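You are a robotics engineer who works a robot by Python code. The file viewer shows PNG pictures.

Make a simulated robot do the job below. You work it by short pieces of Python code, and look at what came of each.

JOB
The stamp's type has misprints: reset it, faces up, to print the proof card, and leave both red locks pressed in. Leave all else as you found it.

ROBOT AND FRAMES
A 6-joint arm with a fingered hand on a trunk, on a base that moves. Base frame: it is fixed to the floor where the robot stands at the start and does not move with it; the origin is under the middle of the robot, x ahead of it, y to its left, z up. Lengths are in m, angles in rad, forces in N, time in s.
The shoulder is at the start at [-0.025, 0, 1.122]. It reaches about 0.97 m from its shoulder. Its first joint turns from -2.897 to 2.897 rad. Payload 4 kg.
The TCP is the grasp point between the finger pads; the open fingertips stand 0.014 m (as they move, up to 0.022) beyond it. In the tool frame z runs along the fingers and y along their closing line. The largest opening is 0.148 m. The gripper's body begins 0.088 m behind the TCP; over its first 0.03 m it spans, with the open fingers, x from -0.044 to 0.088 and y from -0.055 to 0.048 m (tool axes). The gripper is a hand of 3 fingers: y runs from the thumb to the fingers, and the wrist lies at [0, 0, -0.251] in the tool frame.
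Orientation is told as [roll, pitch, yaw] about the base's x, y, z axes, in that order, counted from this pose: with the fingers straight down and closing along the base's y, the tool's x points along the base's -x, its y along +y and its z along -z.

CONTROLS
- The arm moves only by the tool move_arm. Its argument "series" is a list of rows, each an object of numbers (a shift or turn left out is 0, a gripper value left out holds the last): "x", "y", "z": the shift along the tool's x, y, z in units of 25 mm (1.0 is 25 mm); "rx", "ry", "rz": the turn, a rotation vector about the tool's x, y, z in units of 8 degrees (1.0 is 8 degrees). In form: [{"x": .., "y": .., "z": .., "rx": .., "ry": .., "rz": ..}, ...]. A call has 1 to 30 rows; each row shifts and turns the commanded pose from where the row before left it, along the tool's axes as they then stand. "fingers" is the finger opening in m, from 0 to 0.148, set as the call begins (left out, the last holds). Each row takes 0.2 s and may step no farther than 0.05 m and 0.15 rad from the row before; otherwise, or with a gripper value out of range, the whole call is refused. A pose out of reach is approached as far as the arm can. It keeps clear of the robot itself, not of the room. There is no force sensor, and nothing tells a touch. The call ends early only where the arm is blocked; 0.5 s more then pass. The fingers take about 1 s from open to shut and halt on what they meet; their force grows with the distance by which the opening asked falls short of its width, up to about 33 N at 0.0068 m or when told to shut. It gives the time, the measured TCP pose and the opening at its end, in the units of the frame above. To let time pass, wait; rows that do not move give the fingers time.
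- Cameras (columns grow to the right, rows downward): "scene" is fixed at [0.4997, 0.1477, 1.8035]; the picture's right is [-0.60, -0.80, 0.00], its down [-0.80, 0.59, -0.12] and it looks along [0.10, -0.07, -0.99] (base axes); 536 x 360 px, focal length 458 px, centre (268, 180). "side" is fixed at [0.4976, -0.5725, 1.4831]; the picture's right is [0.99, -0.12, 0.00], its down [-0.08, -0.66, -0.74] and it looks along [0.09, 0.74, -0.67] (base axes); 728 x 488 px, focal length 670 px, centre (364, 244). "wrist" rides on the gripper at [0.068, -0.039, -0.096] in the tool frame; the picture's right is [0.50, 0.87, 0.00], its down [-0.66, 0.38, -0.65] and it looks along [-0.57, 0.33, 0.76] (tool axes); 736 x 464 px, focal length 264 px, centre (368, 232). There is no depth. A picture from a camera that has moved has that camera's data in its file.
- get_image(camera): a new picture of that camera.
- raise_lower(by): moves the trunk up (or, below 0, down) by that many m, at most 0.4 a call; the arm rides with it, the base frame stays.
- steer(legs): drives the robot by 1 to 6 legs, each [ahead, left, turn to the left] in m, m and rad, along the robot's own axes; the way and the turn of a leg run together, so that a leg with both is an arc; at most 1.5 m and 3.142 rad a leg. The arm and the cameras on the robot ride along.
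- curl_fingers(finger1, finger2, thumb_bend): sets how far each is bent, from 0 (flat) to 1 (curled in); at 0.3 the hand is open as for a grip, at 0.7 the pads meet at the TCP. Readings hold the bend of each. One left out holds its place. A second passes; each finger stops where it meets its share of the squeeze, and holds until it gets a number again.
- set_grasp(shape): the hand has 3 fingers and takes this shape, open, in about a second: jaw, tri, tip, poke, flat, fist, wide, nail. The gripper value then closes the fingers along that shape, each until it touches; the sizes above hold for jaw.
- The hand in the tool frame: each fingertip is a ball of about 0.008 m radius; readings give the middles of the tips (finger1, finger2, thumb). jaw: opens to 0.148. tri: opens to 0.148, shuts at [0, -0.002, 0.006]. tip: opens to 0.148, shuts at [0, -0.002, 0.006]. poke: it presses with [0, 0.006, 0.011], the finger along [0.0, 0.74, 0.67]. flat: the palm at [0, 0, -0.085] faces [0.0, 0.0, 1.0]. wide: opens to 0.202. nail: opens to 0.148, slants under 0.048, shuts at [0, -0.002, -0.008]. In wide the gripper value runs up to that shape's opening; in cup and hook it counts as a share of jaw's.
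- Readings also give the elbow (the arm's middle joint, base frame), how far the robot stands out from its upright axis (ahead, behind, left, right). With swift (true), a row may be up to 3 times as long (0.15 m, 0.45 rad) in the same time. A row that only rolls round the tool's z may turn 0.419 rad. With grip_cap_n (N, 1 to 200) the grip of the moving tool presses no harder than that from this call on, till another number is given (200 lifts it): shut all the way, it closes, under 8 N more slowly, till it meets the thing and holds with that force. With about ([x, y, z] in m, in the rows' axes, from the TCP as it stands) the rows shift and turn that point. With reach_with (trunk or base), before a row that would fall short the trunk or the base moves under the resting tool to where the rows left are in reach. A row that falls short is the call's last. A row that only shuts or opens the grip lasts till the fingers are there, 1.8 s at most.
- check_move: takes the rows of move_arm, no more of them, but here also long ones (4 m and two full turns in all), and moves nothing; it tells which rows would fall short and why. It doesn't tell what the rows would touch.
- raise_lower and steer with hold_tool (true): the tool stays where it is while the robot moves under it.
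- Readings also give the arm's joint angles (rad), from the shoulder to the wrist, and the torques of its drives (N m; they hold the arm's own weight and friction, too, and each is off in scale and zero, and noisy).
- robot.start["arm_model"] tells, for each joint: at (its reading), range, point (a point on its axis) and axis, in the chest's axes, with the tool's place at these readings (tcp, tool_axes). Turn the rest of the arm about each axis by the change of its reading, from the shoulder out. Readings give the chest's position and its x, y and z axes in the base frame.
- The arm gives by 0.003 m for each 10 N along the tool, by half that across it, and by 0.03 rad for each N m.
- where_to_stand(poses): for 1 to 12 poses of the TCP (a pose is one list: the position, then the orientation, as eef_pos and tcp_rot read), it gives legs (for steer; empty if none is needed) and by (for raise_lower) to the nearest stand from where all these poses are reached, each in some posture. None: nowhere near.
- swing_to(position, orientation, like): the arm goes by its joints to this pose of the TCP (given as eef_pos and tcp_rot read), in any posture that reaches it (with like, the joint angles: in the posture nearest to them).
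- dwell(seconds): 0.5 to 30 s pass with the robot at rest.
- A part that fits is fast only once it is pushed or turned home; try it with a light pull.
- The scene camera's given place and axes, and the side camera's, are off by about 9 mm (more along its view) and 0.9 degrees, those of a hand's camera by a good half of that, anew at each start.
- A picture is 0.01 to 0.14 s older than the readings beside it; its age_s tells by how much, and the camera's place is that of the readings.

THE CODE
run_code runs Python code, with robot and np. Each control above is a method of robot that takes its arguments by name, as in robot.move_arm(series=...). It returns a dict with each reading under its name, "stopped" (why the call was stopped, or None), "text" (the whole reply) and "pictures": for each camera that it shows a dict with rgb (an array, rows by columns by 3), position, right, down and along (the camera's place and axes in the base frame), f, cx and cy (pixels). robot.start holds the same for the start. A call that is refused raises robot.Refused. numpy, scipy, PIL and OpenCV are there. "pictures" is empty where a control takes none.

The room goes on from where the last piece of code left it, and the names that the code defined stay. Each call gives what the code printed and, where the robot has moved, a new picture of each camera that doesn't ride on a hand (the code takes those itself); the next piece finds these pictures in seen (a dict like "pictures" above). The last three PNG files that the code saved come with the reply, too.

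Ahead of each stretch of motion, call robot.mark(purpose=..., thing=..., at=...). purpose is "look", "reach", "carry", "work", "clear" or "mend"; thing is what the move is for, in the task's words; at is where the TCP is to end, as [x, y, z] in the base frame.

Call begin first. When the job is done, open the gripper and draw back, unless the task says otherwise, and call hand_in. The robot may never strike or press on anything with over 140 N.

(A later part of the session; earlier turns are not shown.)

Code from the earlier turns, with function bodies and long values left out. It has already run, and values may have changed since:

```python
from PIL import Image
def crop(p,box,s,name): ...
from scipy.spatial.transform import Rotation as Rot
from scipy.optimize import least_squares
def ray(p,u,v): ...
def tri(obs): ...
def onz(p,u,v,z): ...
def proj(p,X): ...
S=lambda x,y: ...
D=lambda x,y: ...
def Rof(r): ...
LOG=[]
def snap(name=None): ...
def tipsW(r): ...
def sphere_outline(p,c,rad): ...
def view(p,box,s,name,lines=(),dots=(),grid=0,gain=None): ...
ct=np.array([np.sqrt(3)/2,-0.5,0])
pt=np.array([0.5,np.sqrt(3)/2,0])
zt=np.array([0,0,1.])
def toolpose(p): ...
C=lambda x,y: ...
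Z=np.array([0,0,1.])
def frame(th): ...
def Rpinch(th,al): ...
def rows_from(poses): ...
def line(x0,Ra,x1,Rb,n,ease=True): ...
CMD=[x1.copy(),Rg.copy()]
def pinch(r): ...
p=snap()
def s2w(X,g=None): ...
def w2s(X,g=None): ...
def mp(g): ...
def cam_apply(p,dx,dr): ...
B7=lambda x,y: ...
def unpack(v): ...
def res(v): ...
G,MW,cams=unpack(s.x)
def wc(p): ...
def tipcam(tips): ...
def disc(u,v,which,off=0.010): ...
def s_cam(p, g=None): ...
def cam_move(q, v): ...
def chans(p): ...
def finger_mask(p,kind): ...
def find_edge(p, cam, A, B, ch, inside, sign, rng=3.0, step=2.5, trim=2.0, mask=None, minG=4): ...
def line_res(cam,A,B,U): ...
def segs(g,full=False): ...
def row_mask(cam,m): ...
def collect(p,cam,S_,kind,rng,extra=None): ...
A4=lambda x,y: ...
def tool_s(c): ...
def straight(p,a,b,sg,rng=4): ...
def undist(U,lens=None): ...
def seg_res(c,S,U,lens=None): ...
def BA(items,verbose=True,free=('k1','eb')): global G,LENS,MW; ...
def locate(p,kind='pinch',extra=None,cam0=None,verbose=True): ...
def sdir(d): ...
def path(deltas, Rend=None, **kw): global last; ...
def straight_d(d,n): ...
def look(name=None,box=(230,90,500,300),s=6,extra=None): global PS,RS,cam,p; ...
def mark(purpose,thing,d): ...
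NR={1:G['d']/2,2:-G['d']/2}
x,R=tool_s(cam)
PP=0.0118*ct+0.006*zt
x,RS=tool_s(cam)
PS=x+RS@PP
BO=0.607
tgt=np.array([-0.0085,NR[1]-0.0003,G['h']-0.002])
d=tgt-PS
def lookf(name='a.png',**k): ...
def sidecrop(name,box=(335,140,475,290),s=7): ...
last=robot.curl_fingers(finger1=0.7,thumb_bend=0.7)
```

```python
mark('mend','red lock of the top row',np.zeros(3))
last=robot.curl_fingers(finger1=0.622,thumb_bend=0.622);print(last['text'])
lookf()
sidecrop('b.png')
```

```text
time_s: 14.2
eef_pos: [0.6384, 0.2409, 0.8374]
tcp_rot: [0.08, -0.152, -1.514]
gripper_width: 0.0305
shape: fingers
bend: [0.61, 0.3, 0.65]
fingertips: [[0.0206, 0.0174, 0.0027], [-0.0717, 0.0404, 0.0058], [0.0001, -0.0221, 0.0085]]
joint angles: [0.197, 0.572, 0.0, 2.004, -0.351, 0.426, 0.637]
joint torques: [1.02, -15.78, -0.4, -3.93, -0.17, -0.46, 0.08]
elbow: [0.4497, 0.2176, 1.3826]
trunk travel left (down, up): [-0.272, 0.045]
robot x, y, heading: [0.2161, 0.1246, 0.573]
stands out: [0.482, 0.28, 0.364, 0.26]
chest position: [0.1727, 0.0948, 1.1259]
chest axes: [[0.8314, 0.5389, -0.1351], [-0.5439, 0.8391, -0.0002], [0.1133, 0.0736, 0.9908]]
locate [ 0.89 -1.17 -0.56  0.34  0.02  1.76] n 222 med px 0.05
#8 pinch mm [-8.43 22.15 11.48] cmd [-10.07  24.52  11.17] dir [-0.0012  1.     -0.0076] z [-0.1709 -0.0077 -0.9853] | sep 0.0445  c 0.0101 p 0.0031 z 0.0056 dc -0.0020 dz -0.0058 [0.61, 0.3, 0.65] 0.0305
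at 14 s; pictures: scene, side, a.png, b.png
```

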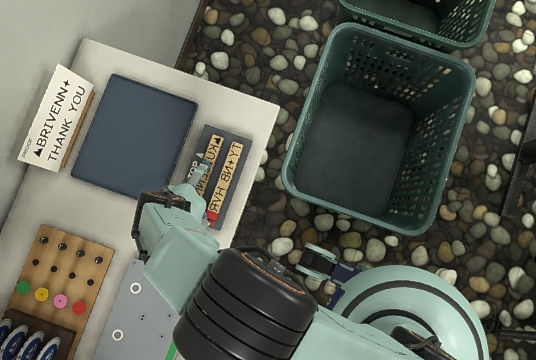

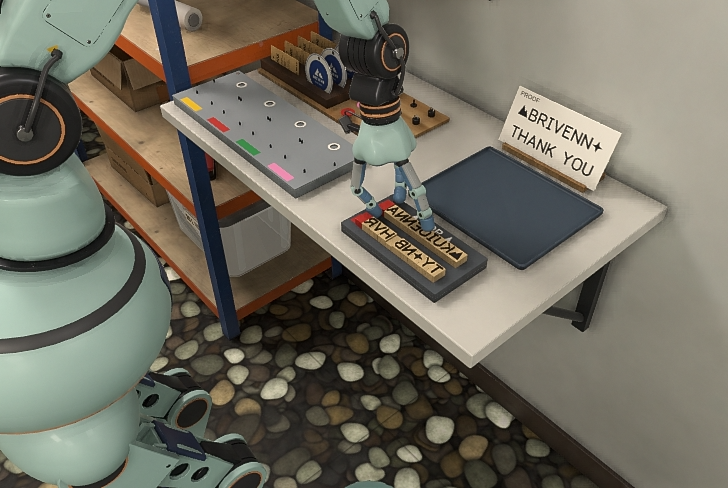

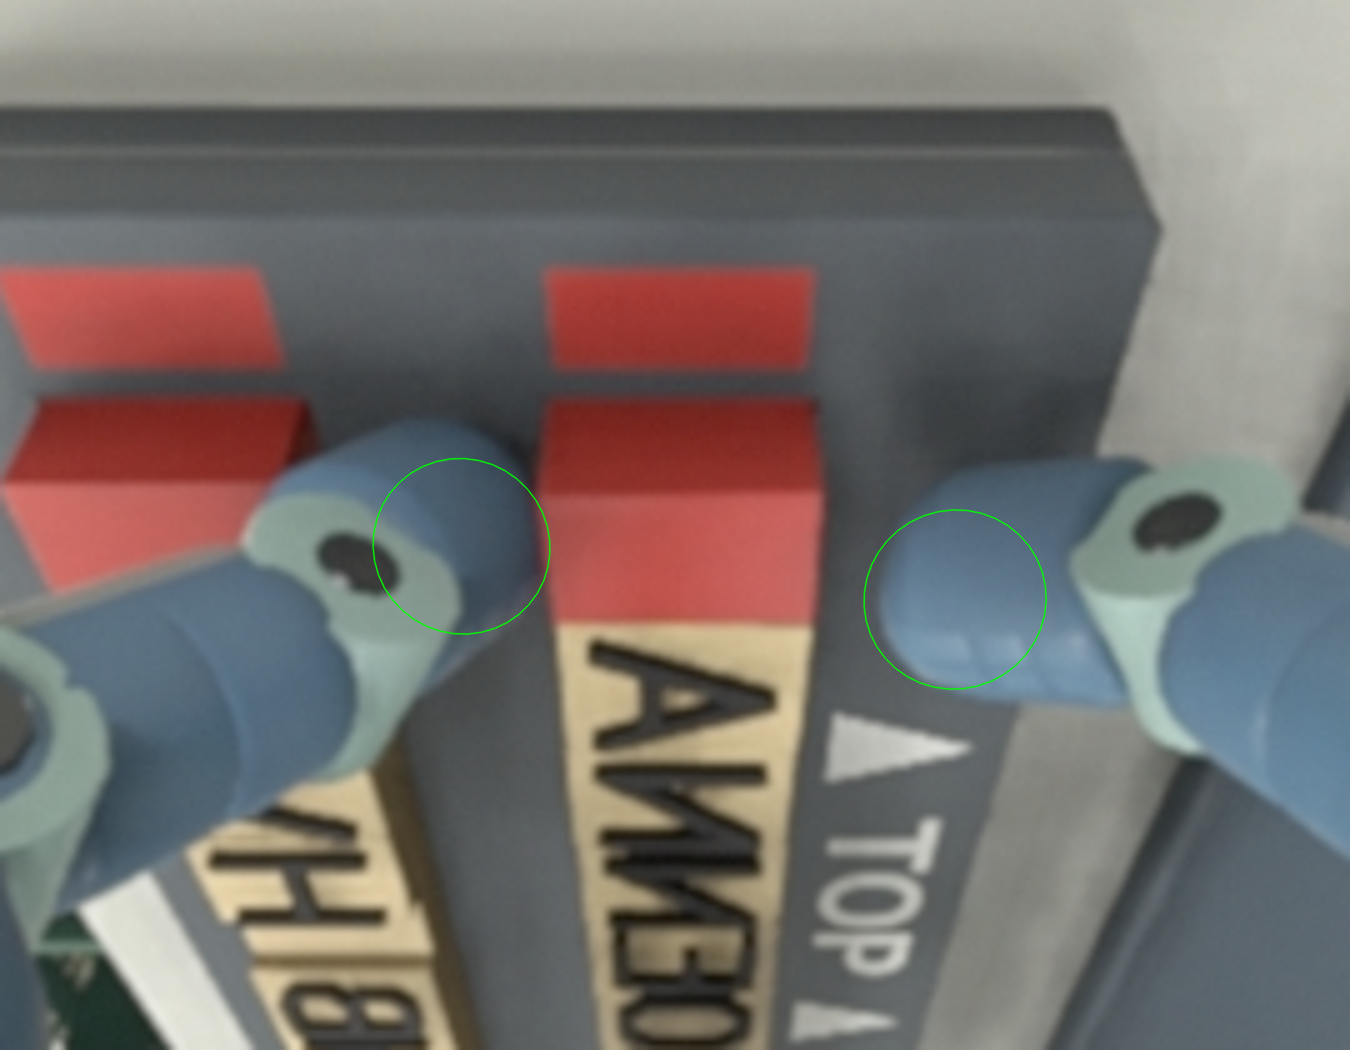

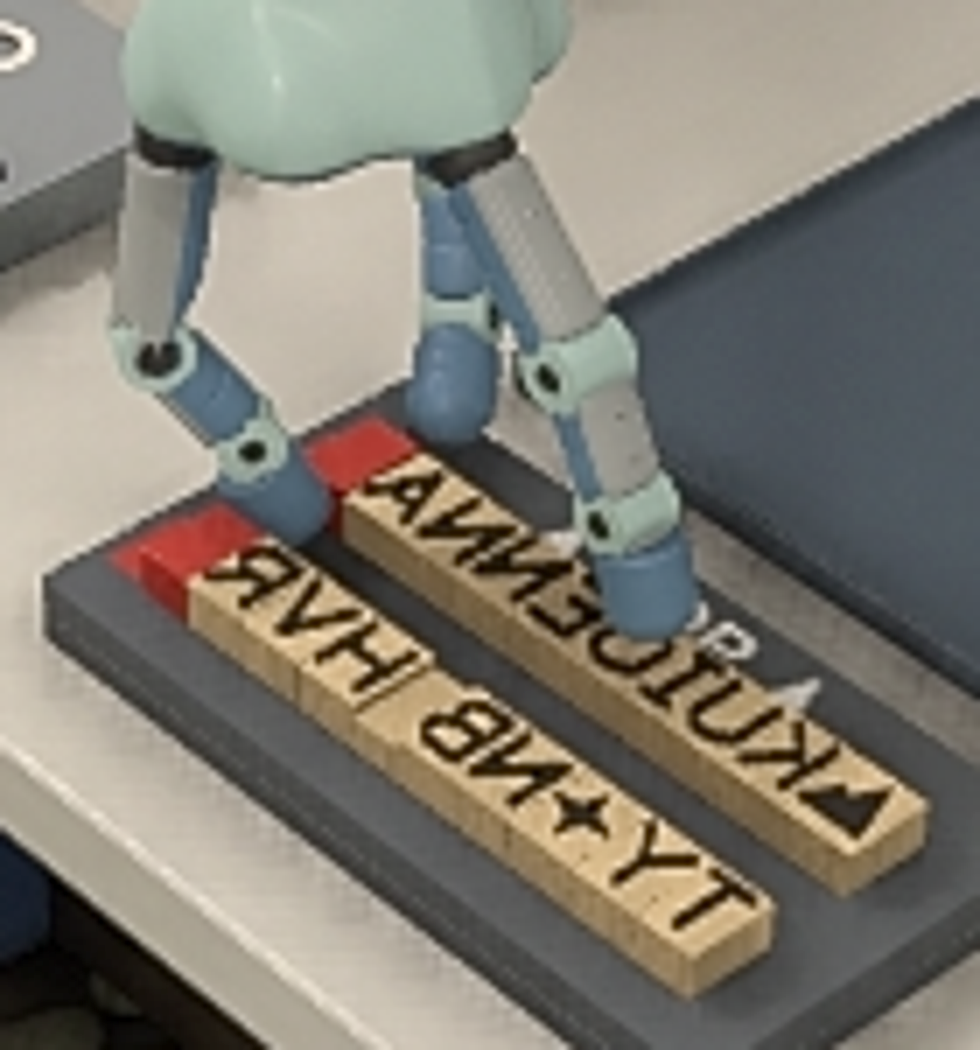

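```python
mark('reach','red lock of the top row',np.zeros(3))
last=robot.curl_fingers(finger1=0.64,thumb_bend=0.63);print(last['text'])
lookf()
sidecrop('b.png')
```

```text
time_s: 15.6
eef_pos: [0.64, 0.2423, 0.8368]
tcp_rot: [0.083, -0.152, -1.515]
gripper_width: 0.0208
shape: fingers
bend: [0.63, 0.3, 0.64]
fingertips: [[0.0178, 0.0104, 0.0079], [-0.0717, 0.0404, 0.0058], [-0.0008, -0.021, 0.0079]]
joint angles: [0.197, 0.572, 0.0, 2.005, -0.356, 0.422, 0.642]
joint torques: [1.15, -16.58, -0.32, -3.15, -0.02, -0.03, -0.04]
elbow: [0.4497, 0.218, 1.385]
trunk travel left (down, up): [-0.272, 0.045]
robot x, y, heading: [0.2162, 0.1246, 0.573]
stands out: [0.472, 0.28, 0.364, 0.26]
chest position: [0.1732, 0.0949, 1.1259]
chest axes: [[0.8314, 0.5389, -0.1354], [-0.5439, 0.8391, 0.0], [0.1136, 0.0737, 0.9908]]
locate [-1.25 -0.34  0.75 -1.33 -0.5  -0.38] n 225 med px 0.08
#9 pinch mm [-8.85 23.08 10.62] cmd [-10.07  24.52  11.17] dir [-0.0015  1.     -0.0053] z [-0.1724 -0.0055 -0.985 ] | sep 0.0365  c 0.0100 p -0.0003 z 0.0079 dc 0.0004 dz 0.0000 [0.63, 0.3, 0.64] 0.0208
at 16 s; pictures: scene, side, a.png, b.png
```

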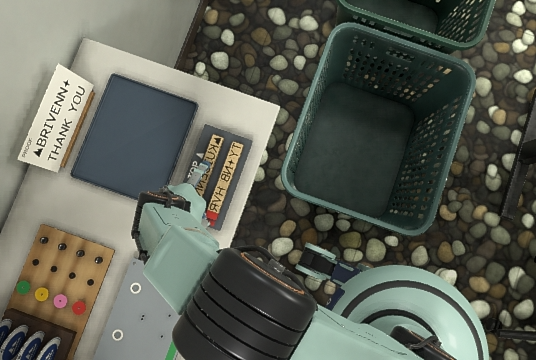

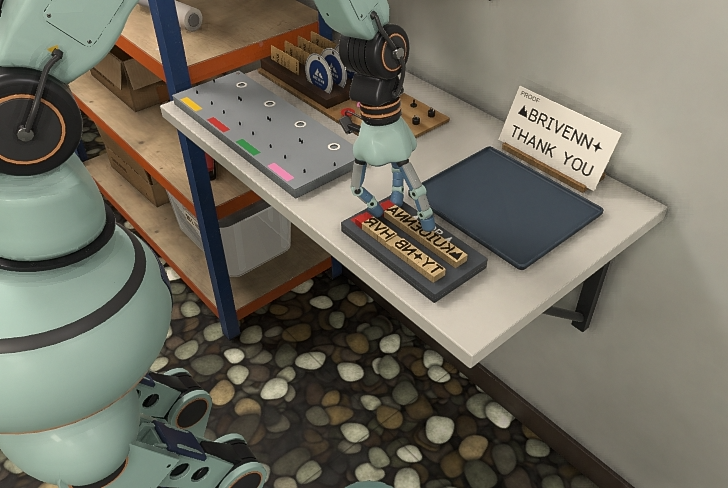

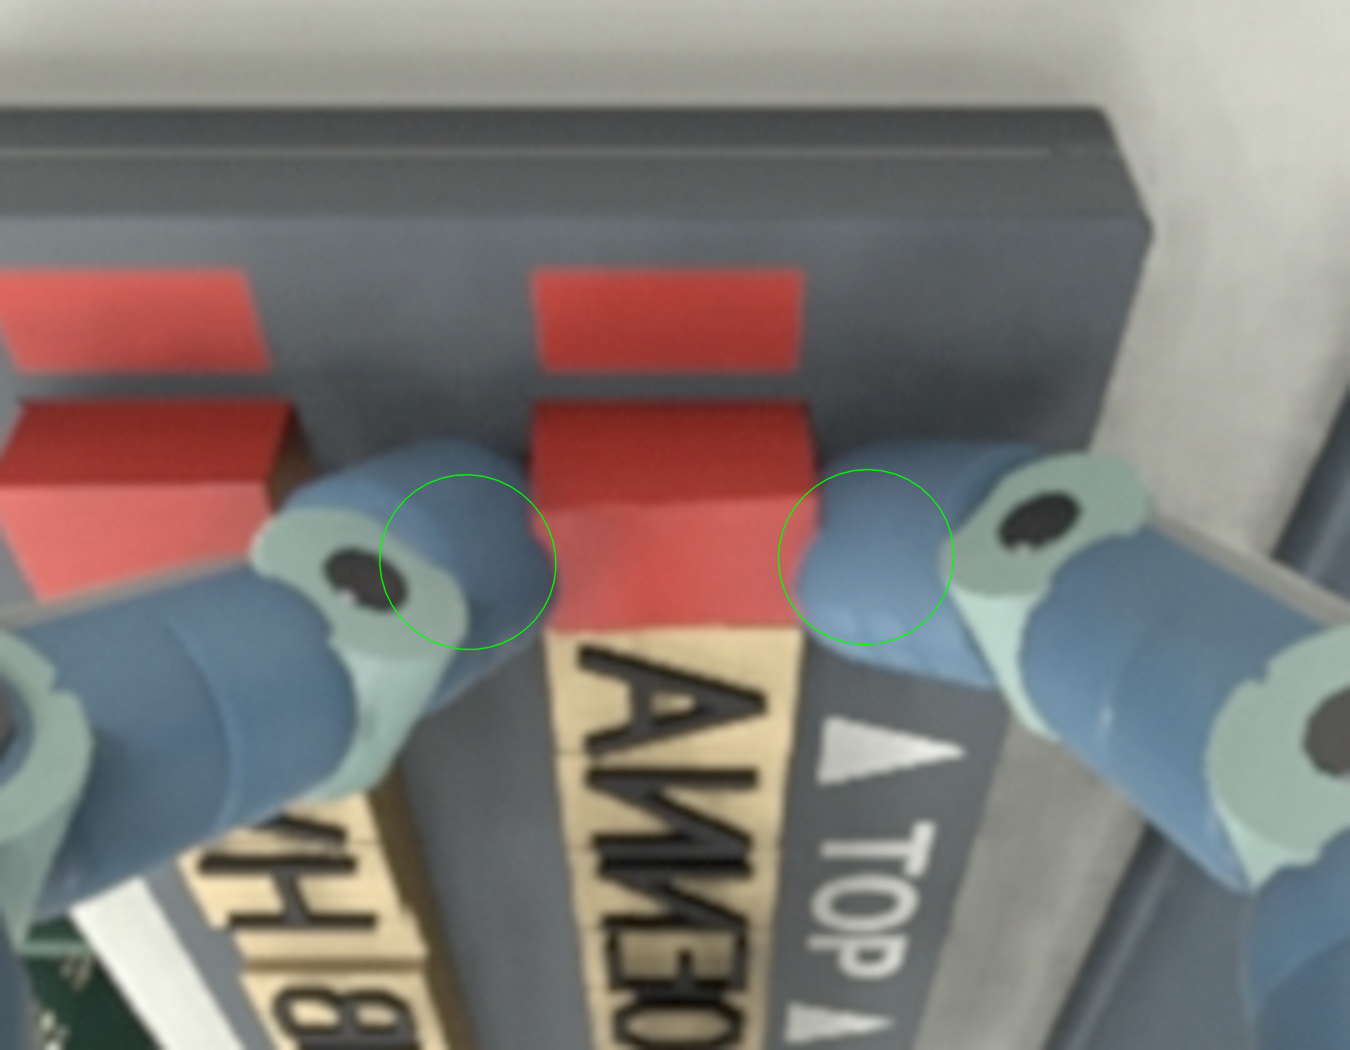

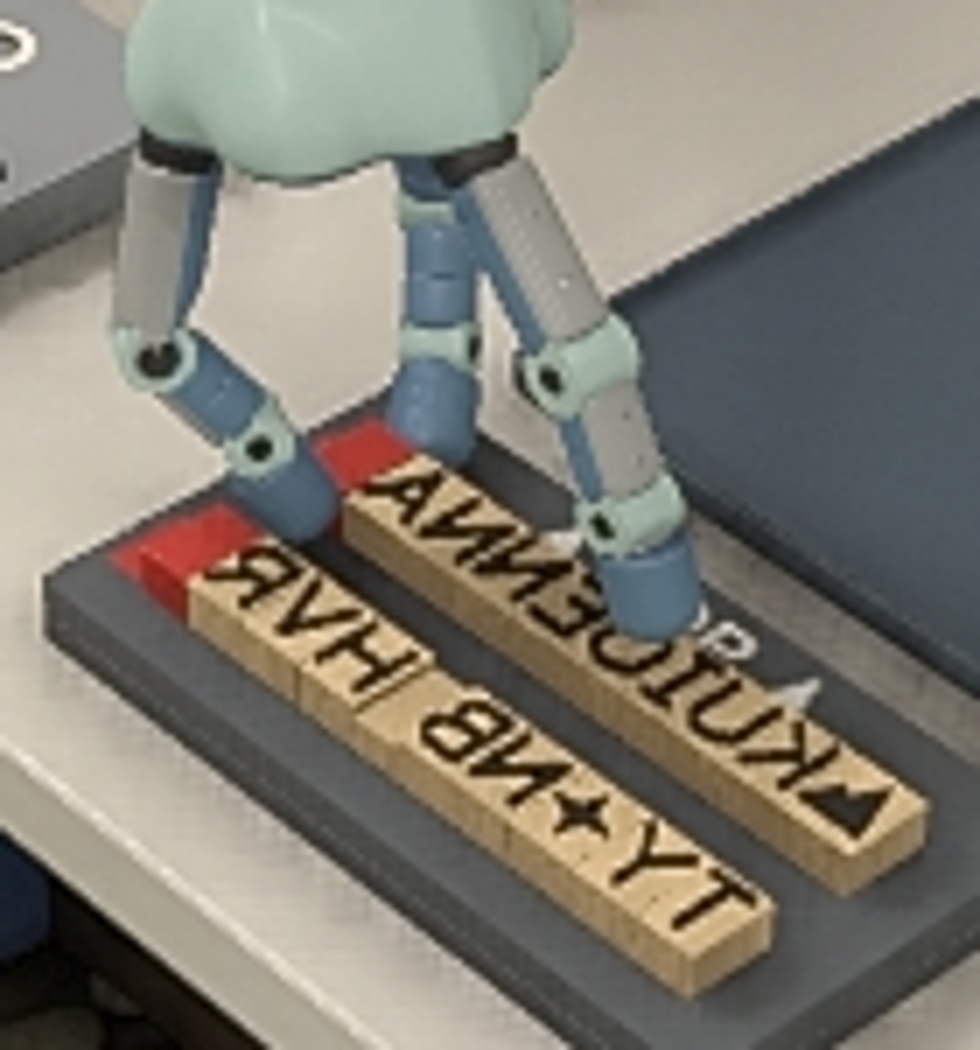

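```python
mark('carry','red lock of the top row',[0,0,0.008])
path(straight_d([0,0,0.008],3))
lookf();print(last['joint torques'])
sidecrop('b.png')
```

```text
locate [ 0.12 -0.95  0.37  0.08  0.38  1.11] n 223 med px 0.06
#10 pinch mm [-9.43 23.21 17.83] cmd [-10.07  24.52  19.17] dir [-0.0009  1.     -0.0059] z [-0.1724 -0.006  -0.985 ] | sep 0.0359  c 0.0098 p -0.0006 z 0.0075 dc -0.0000 dz -0.0008 [0.63, 0.3, 0.64] 0.0204
[0.94, -17.26, -0.49, -3.98, -0.02, -0.09, -0.01]
at 17 s; pictures: scene, side, a.png, b.png
```

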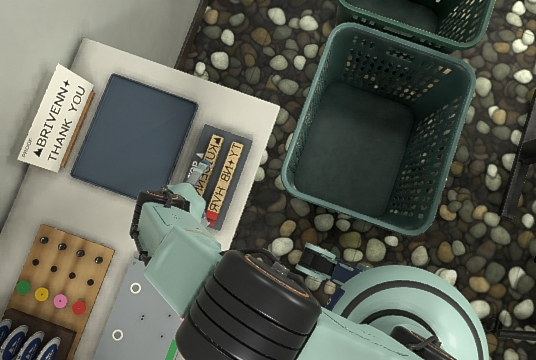

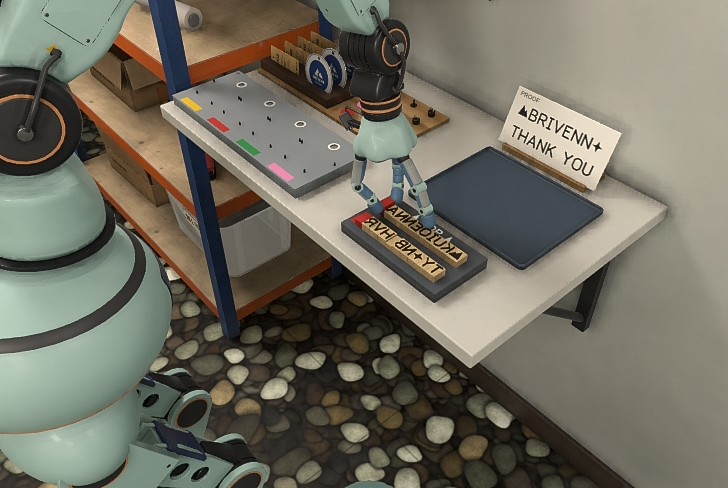

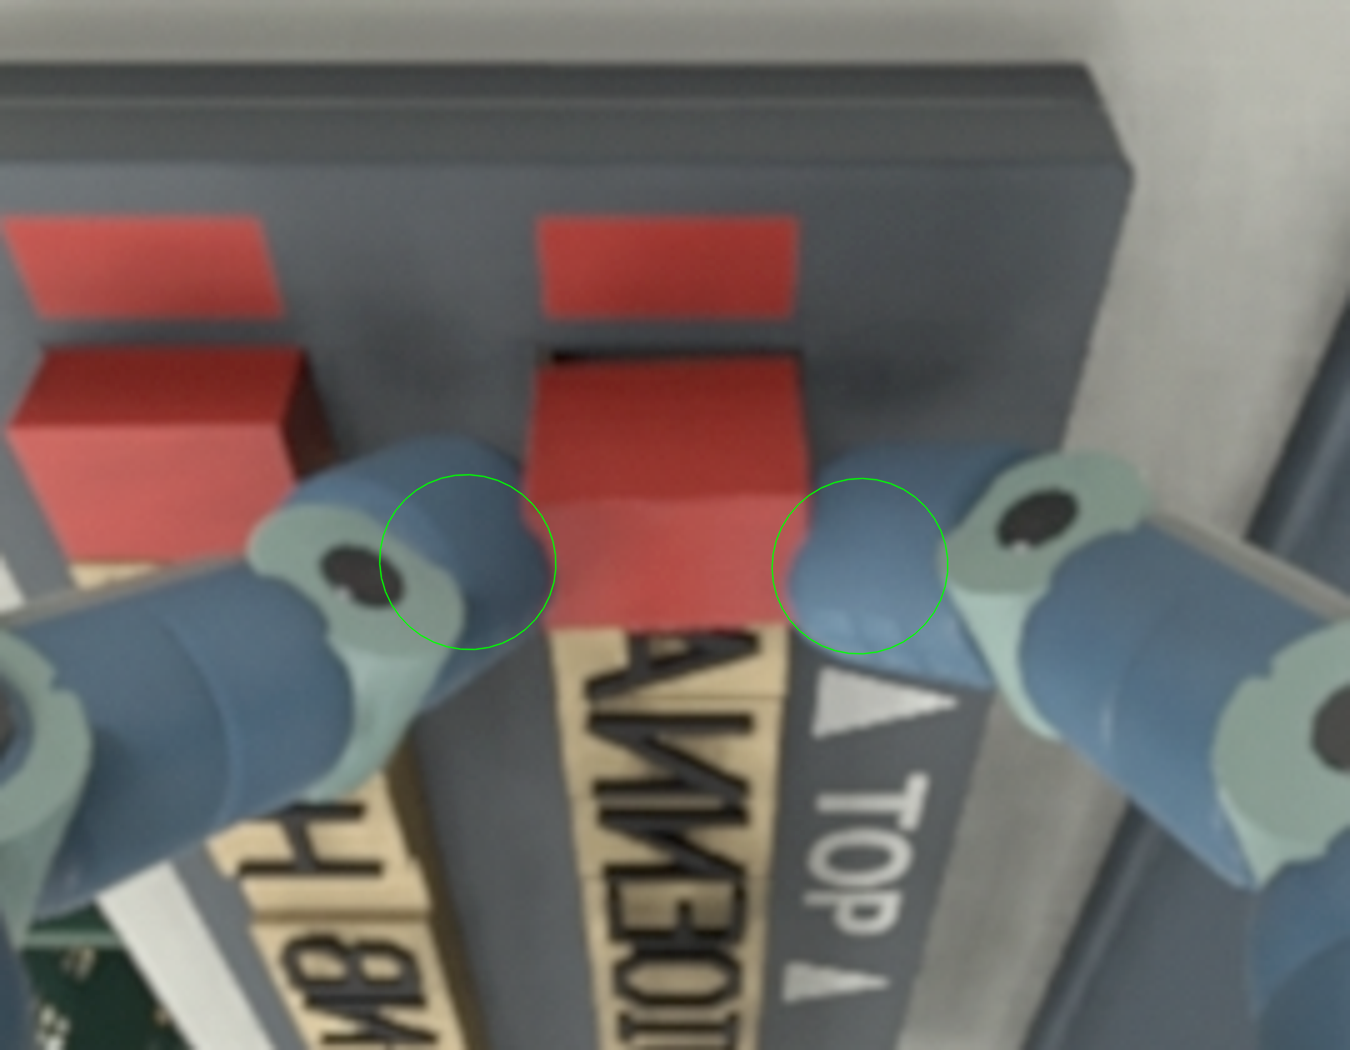

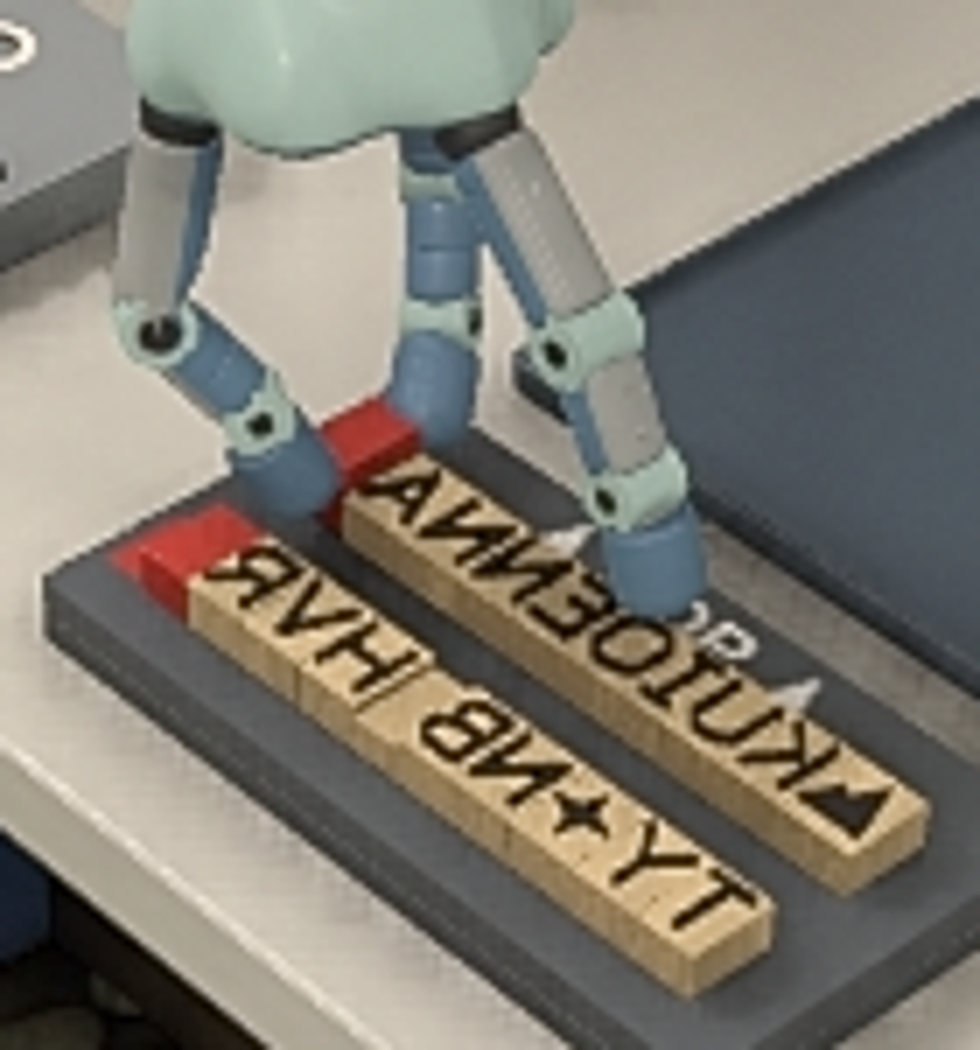

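```python
mark('carry','red lock of the top row',[0,0.03,0.022])
path([np.array([0,0,0.007]),np.array([0,0.002,0.015]),np.array([0,0.014,0.021]),np.array([0,0.03,0.022])])
look();view(p,(230,40,500,260),6,'a.png',gain=0.6)
sidecrop('b.png',box=(350,150,450,250),s=10)
Image.fromarray(p['rgb']).resize((1472,928),Image.LANCZOS).save('c.png')
```

```text
locate [ 0.66 -0.71  0.09 -0.66 -0.04 -0.  ] n 178 med px 0.05
#11 pinch mm [-8.74 54.4  40.11] cmd [-10.07  54.52  41.17] dir [-0.0015  1.     -0.0073] z [-0.1731 -0.0074 -0.9849] | sep 0.0359  c 0.0098 p -0.0006 z 0.0075 dc -0.0000 dz -0.0008 [0.63, 0.3, 0.64] 0.0204
at 18 s; pictures: scene, side, a.png, b.png, c.png
```

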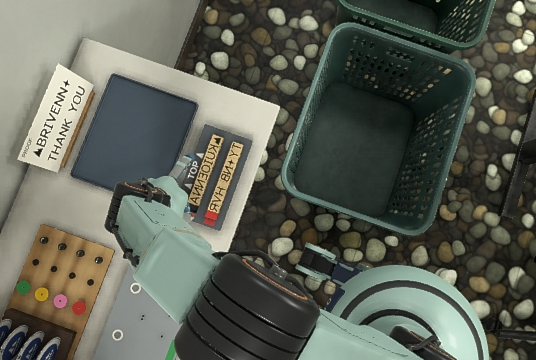

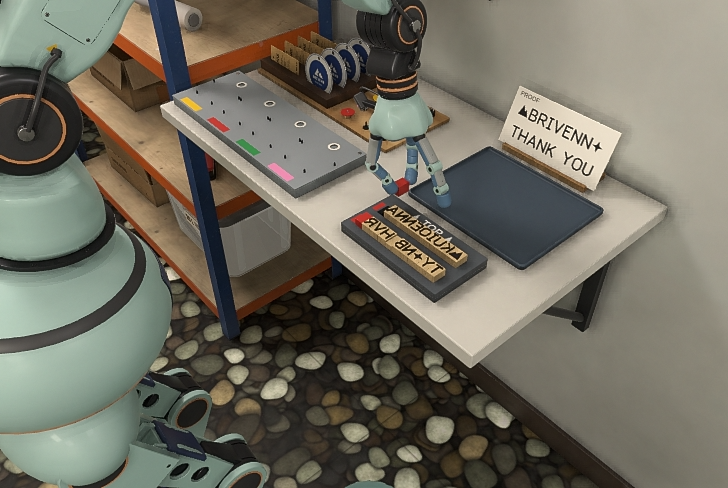

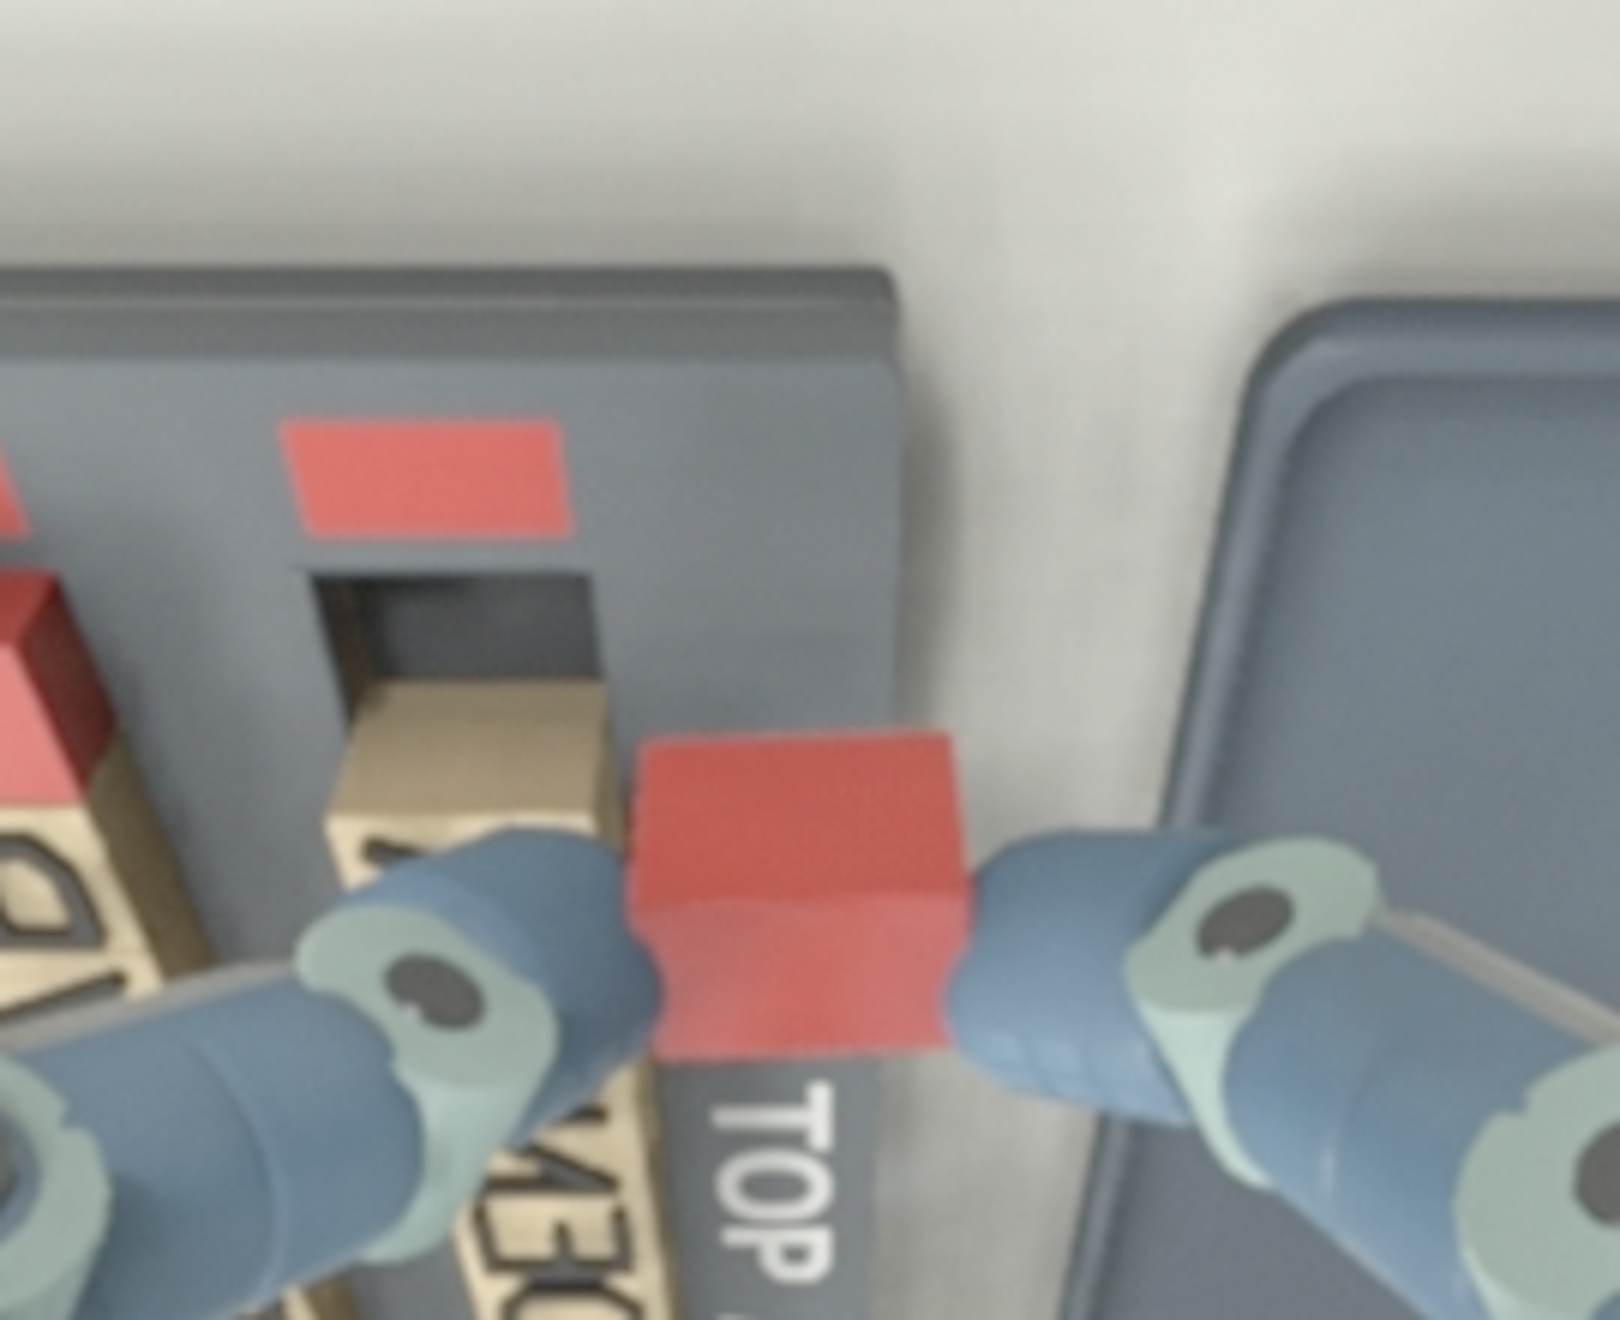

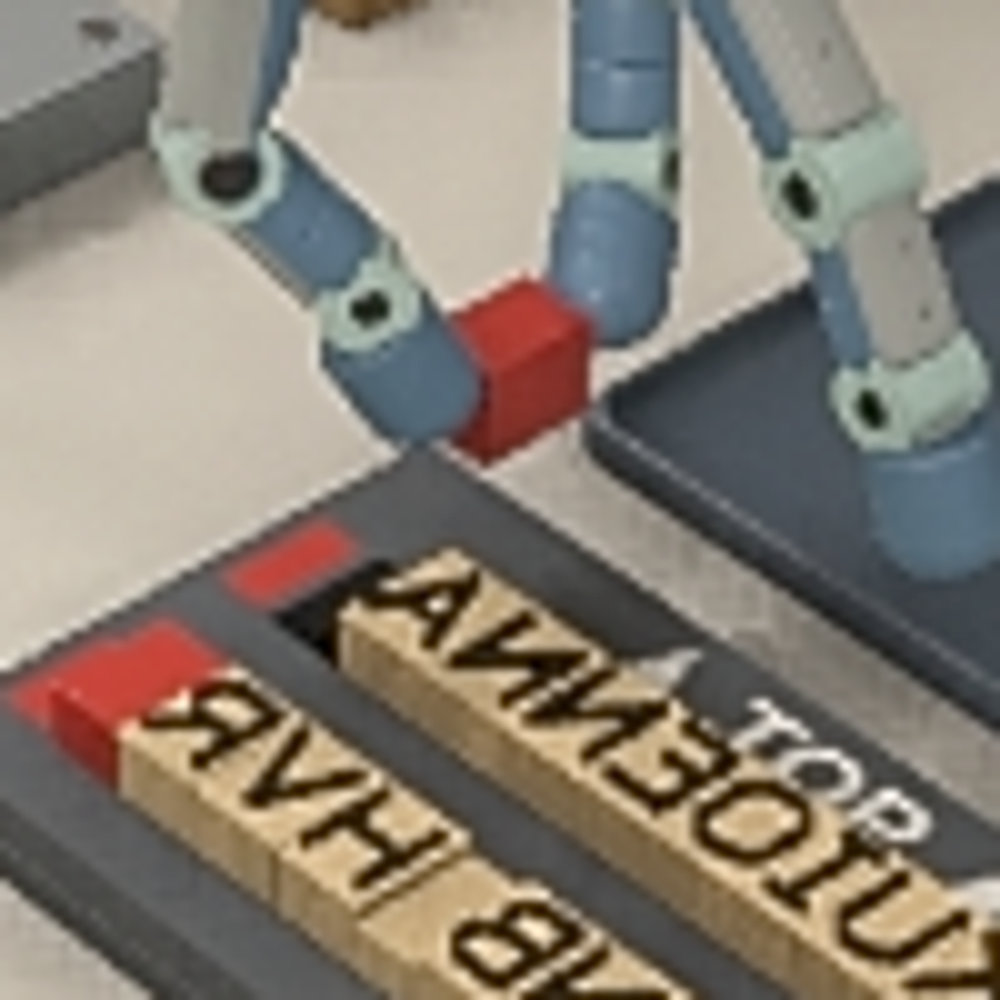

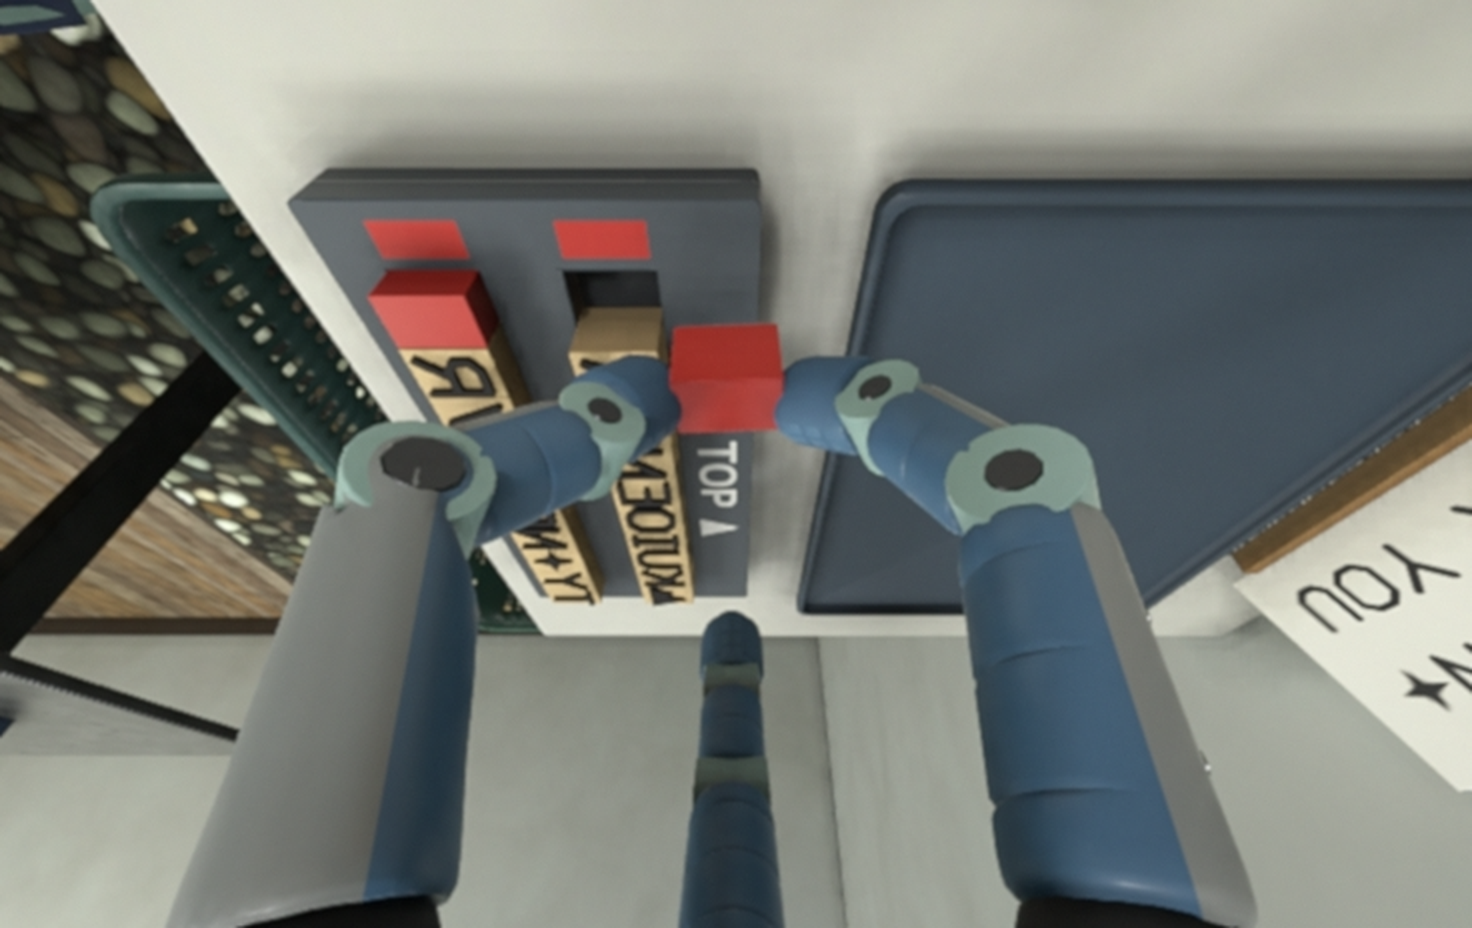

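```python
def edge_val(p,cam,mk,x0,ch,inside,sign,rng=3,mask=None,trim=2.):
    # fit one scalar of a segment family mk(x) -> (A,B)
    x=x0
    for r in (rng,2):
        A,B=mk(x);U=find_edge(p,cam,A,B,ch,inside,sign,rng=r,step=1.5,mask=mask,trim=trim)
        if len(U)<2: return np.nan,0
        x=least_squares(lambda v:seg_res(cam,(*mk(v[0]),ch,inside,sign),U),[x],x_scale=0.001,loss='soft_l1',f_scale=0.2).x[0]
    return round(x*1000,2),len(U)
n1=NR[1]
print('groove end l',edge_val(p,cam,lambda x:((x,n1-.011,0),(x,n1+.011,0)),0,'Y',(-.005,n1,0),-1))
print('groove n-',edge_val(p,cam,lambda x:((-.001,x,0),(-.014,x,0)),n1-.0125,'Y',(-.005,n1,0),-1))
print('groove n+',edge_val(p,cam,lambda x:((-.001,x,0),(-.010,x,0)),n1+.0125,'Y',(-.005,n1,0),-1))
print('A top edge l',edge_val(p,cam,lambda x:((x,n1-.011,.012),(x,n1+.008,.012)),-.0163,'Y',(-.025,n1,.012),1))
print('A foot z',edge_val(p,cam,lambda x:((-.0163,n1-.011,x),(-.0163,n1+.011,x)),-.008,'Y',(-.0163,n1,.005),1))
print('base left top l',edge_val(p,cam,lambda x:((x,-.04,0),(x,.05,0)),.0175,'Y',(-.0,0,0),1,rng=5))
print('base foot z',edge_val(p,cam,lambda x:((.018,-.04,x),(.018,.05,x)),-.019,'Y',(-.0,0,0),-1,rng=5))
E6=lambda x,y:(230+x/6,40+y/6)
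# tray: rim and floor corners from two views
c3=LOG[4]['cam']
for nm,a,b in [('floor near edge',(1262/4+180,215/4+30),E6(1290,440))]: print(nm,tri([(c3,*a),(cam,*b)]))
for z in (-0.019,-0.016,-0.012,-0.008):
    print(z,'floor left edge',onz(c3,180+1400/4,30+155/4,z)[0].round(4),onz(cam,*E6(1500,378),z)[0].round(4),'outer',onz(c3,180+1400/4,30+111/4,z)[0].round(4),onz(cam,*E6(1500,297),z)[0].round(4),
      'floor near n',onz(c3,180+1190/4,30+400/4,z)[1].round(4),onz(cam,*E6(1255,620),z)[1].round(4),'outer n',onz(c3,180+1135/4,30+420/4,z)[1].round(4),onz(cam,*E6(1200,620),z)[1].round(4))
print(c3['position'],cam['position'])
def box_pts(v,dims):
    # v: centre of the top face and a turn; dims: length along the row, width, height
    M=Rot.from_rotvec(v[3:6]).as_matrix();a,b,H=dims[0]/2,dims[1]/2,dims[2]
    return {k:v[:3]+M@np.array(x) for k,x in dict(LB=(a,-b,0),LT=(a,b,0),RB=(-a,-b,0),RT=(-a,b,0),lB=(a,-b,-H),lT=(a,b,-H),rB=(-a,-b,-H),rT=(-a,b,-H),c=(0,0,0),f=(a,0,-H/2)).items()}
obs=dict(LB=E6(628,905),LT=E6(972,893),lB=E6(640,738),lT=E6(950,731))
def f(v):
    b=box_pts(v,(0.016,0.024,v[6]));r=[proj(cam,b[k])[0]-u for k,u in obs.items()]
    r.append(line_res(cam,b['RB'],b['RT'],np.array([E6(680,1060),E6(930,1049)])));return np.concatenate(r)
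s=least_squares(f,np.r_[PS+[0,0,.002],0,0,0,.02],x_scale=.001);print(s.x,s.fun)
```

```text
groove end l (np.float64(0.28), 26)
groove n- (np.float64(10.41), 12)
groove n+ (np.float64(35.76), 8)
A top edge l (np.float64(-17.21), 21)
A foot z (np.float64(-7.24), 23)
base left top l (np.float64(17.68), 125)
base foot z (np.float64(-18.65), 114)
floor near edge (array([0.0103, 0.0946, 0.0007]), [np.float64(0.0018014157013941697), np.float64(0.001801415701394159)])
-0.019 floor left edge 0.0094 0.0081 outer 0.0152 0.015 floor near n 0.1034 0.0999 outer n 0.0947 0.0943
-0.016 floor left edge 0.0104 0.0094 outer 0.0161 0.0162 floor near n 0.1021 0.099 outer n 0.0935 0.0935
-0.012 floor left edge 0.0118 0.0112 outer 0.0173 0.0179 floor near n 0.1003 0.0978 outer n 0.092 0.0924
-0.008 floor left edge 0.0131 0.013 outer 0.0185 0.0195 floor near n 0.0985 0.0966 outer n 0.0904 0.0914
[0.0682 0.0259 0.1562] [0.0738 0.0564 0.1266]
[-0.008   0.0544  0.0425 -0.0347 -0.0091 -0.0126  0.0189] [ 0.0595 -0.0812  0.0022  0.0713 -0.0554  0.2193 -0.0135 -0.2232 -0.2146  0.2296]
at 18 s; pictures: none, as the robot has not moved
```

```python
d=np.array([-0.003,0.0706,-0.0375])
mark('carry','red lock of the top row',d)
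path([d*[.3,.35,.05],d*[.7,.75,.3],d*[1,.97,.65],d*[1,1,.9],d])
def held_mask():
    m=np.zeros((464,736),np.uint8);m[150:225,325:402]=1;return m
HM=held_mask()
look(extra=HM);view(p,(230,90,500,300),6,'a.png',gain=0.6);print(last['joint torques'])
sidecrop('b.png',box=(390,140,490,240),s=10)
```

```text
locate [ 0.02 -0.3  -0.96 -0.25  2.22  1.16] n 116 med px 0.05
#12 pinch mm [-12.24 123.05   2.69] cmd [-13.07 125.12   3.67] dir [-0.0026  1.     -0.0077] z [-0.1735 -0.0081 -0.9848] | sep 0.0364  c 0.0098 p 0.0002 z 0.0063 dc -0.0027 dz -0.0001 [0.63, 0.3, 0.62] 0.0222
[1.01, -19.71, -0.32, -4.71, -0.19, -0.22, 0.07]
at 19 s; pictures: scene, side, a.png, b.png
```

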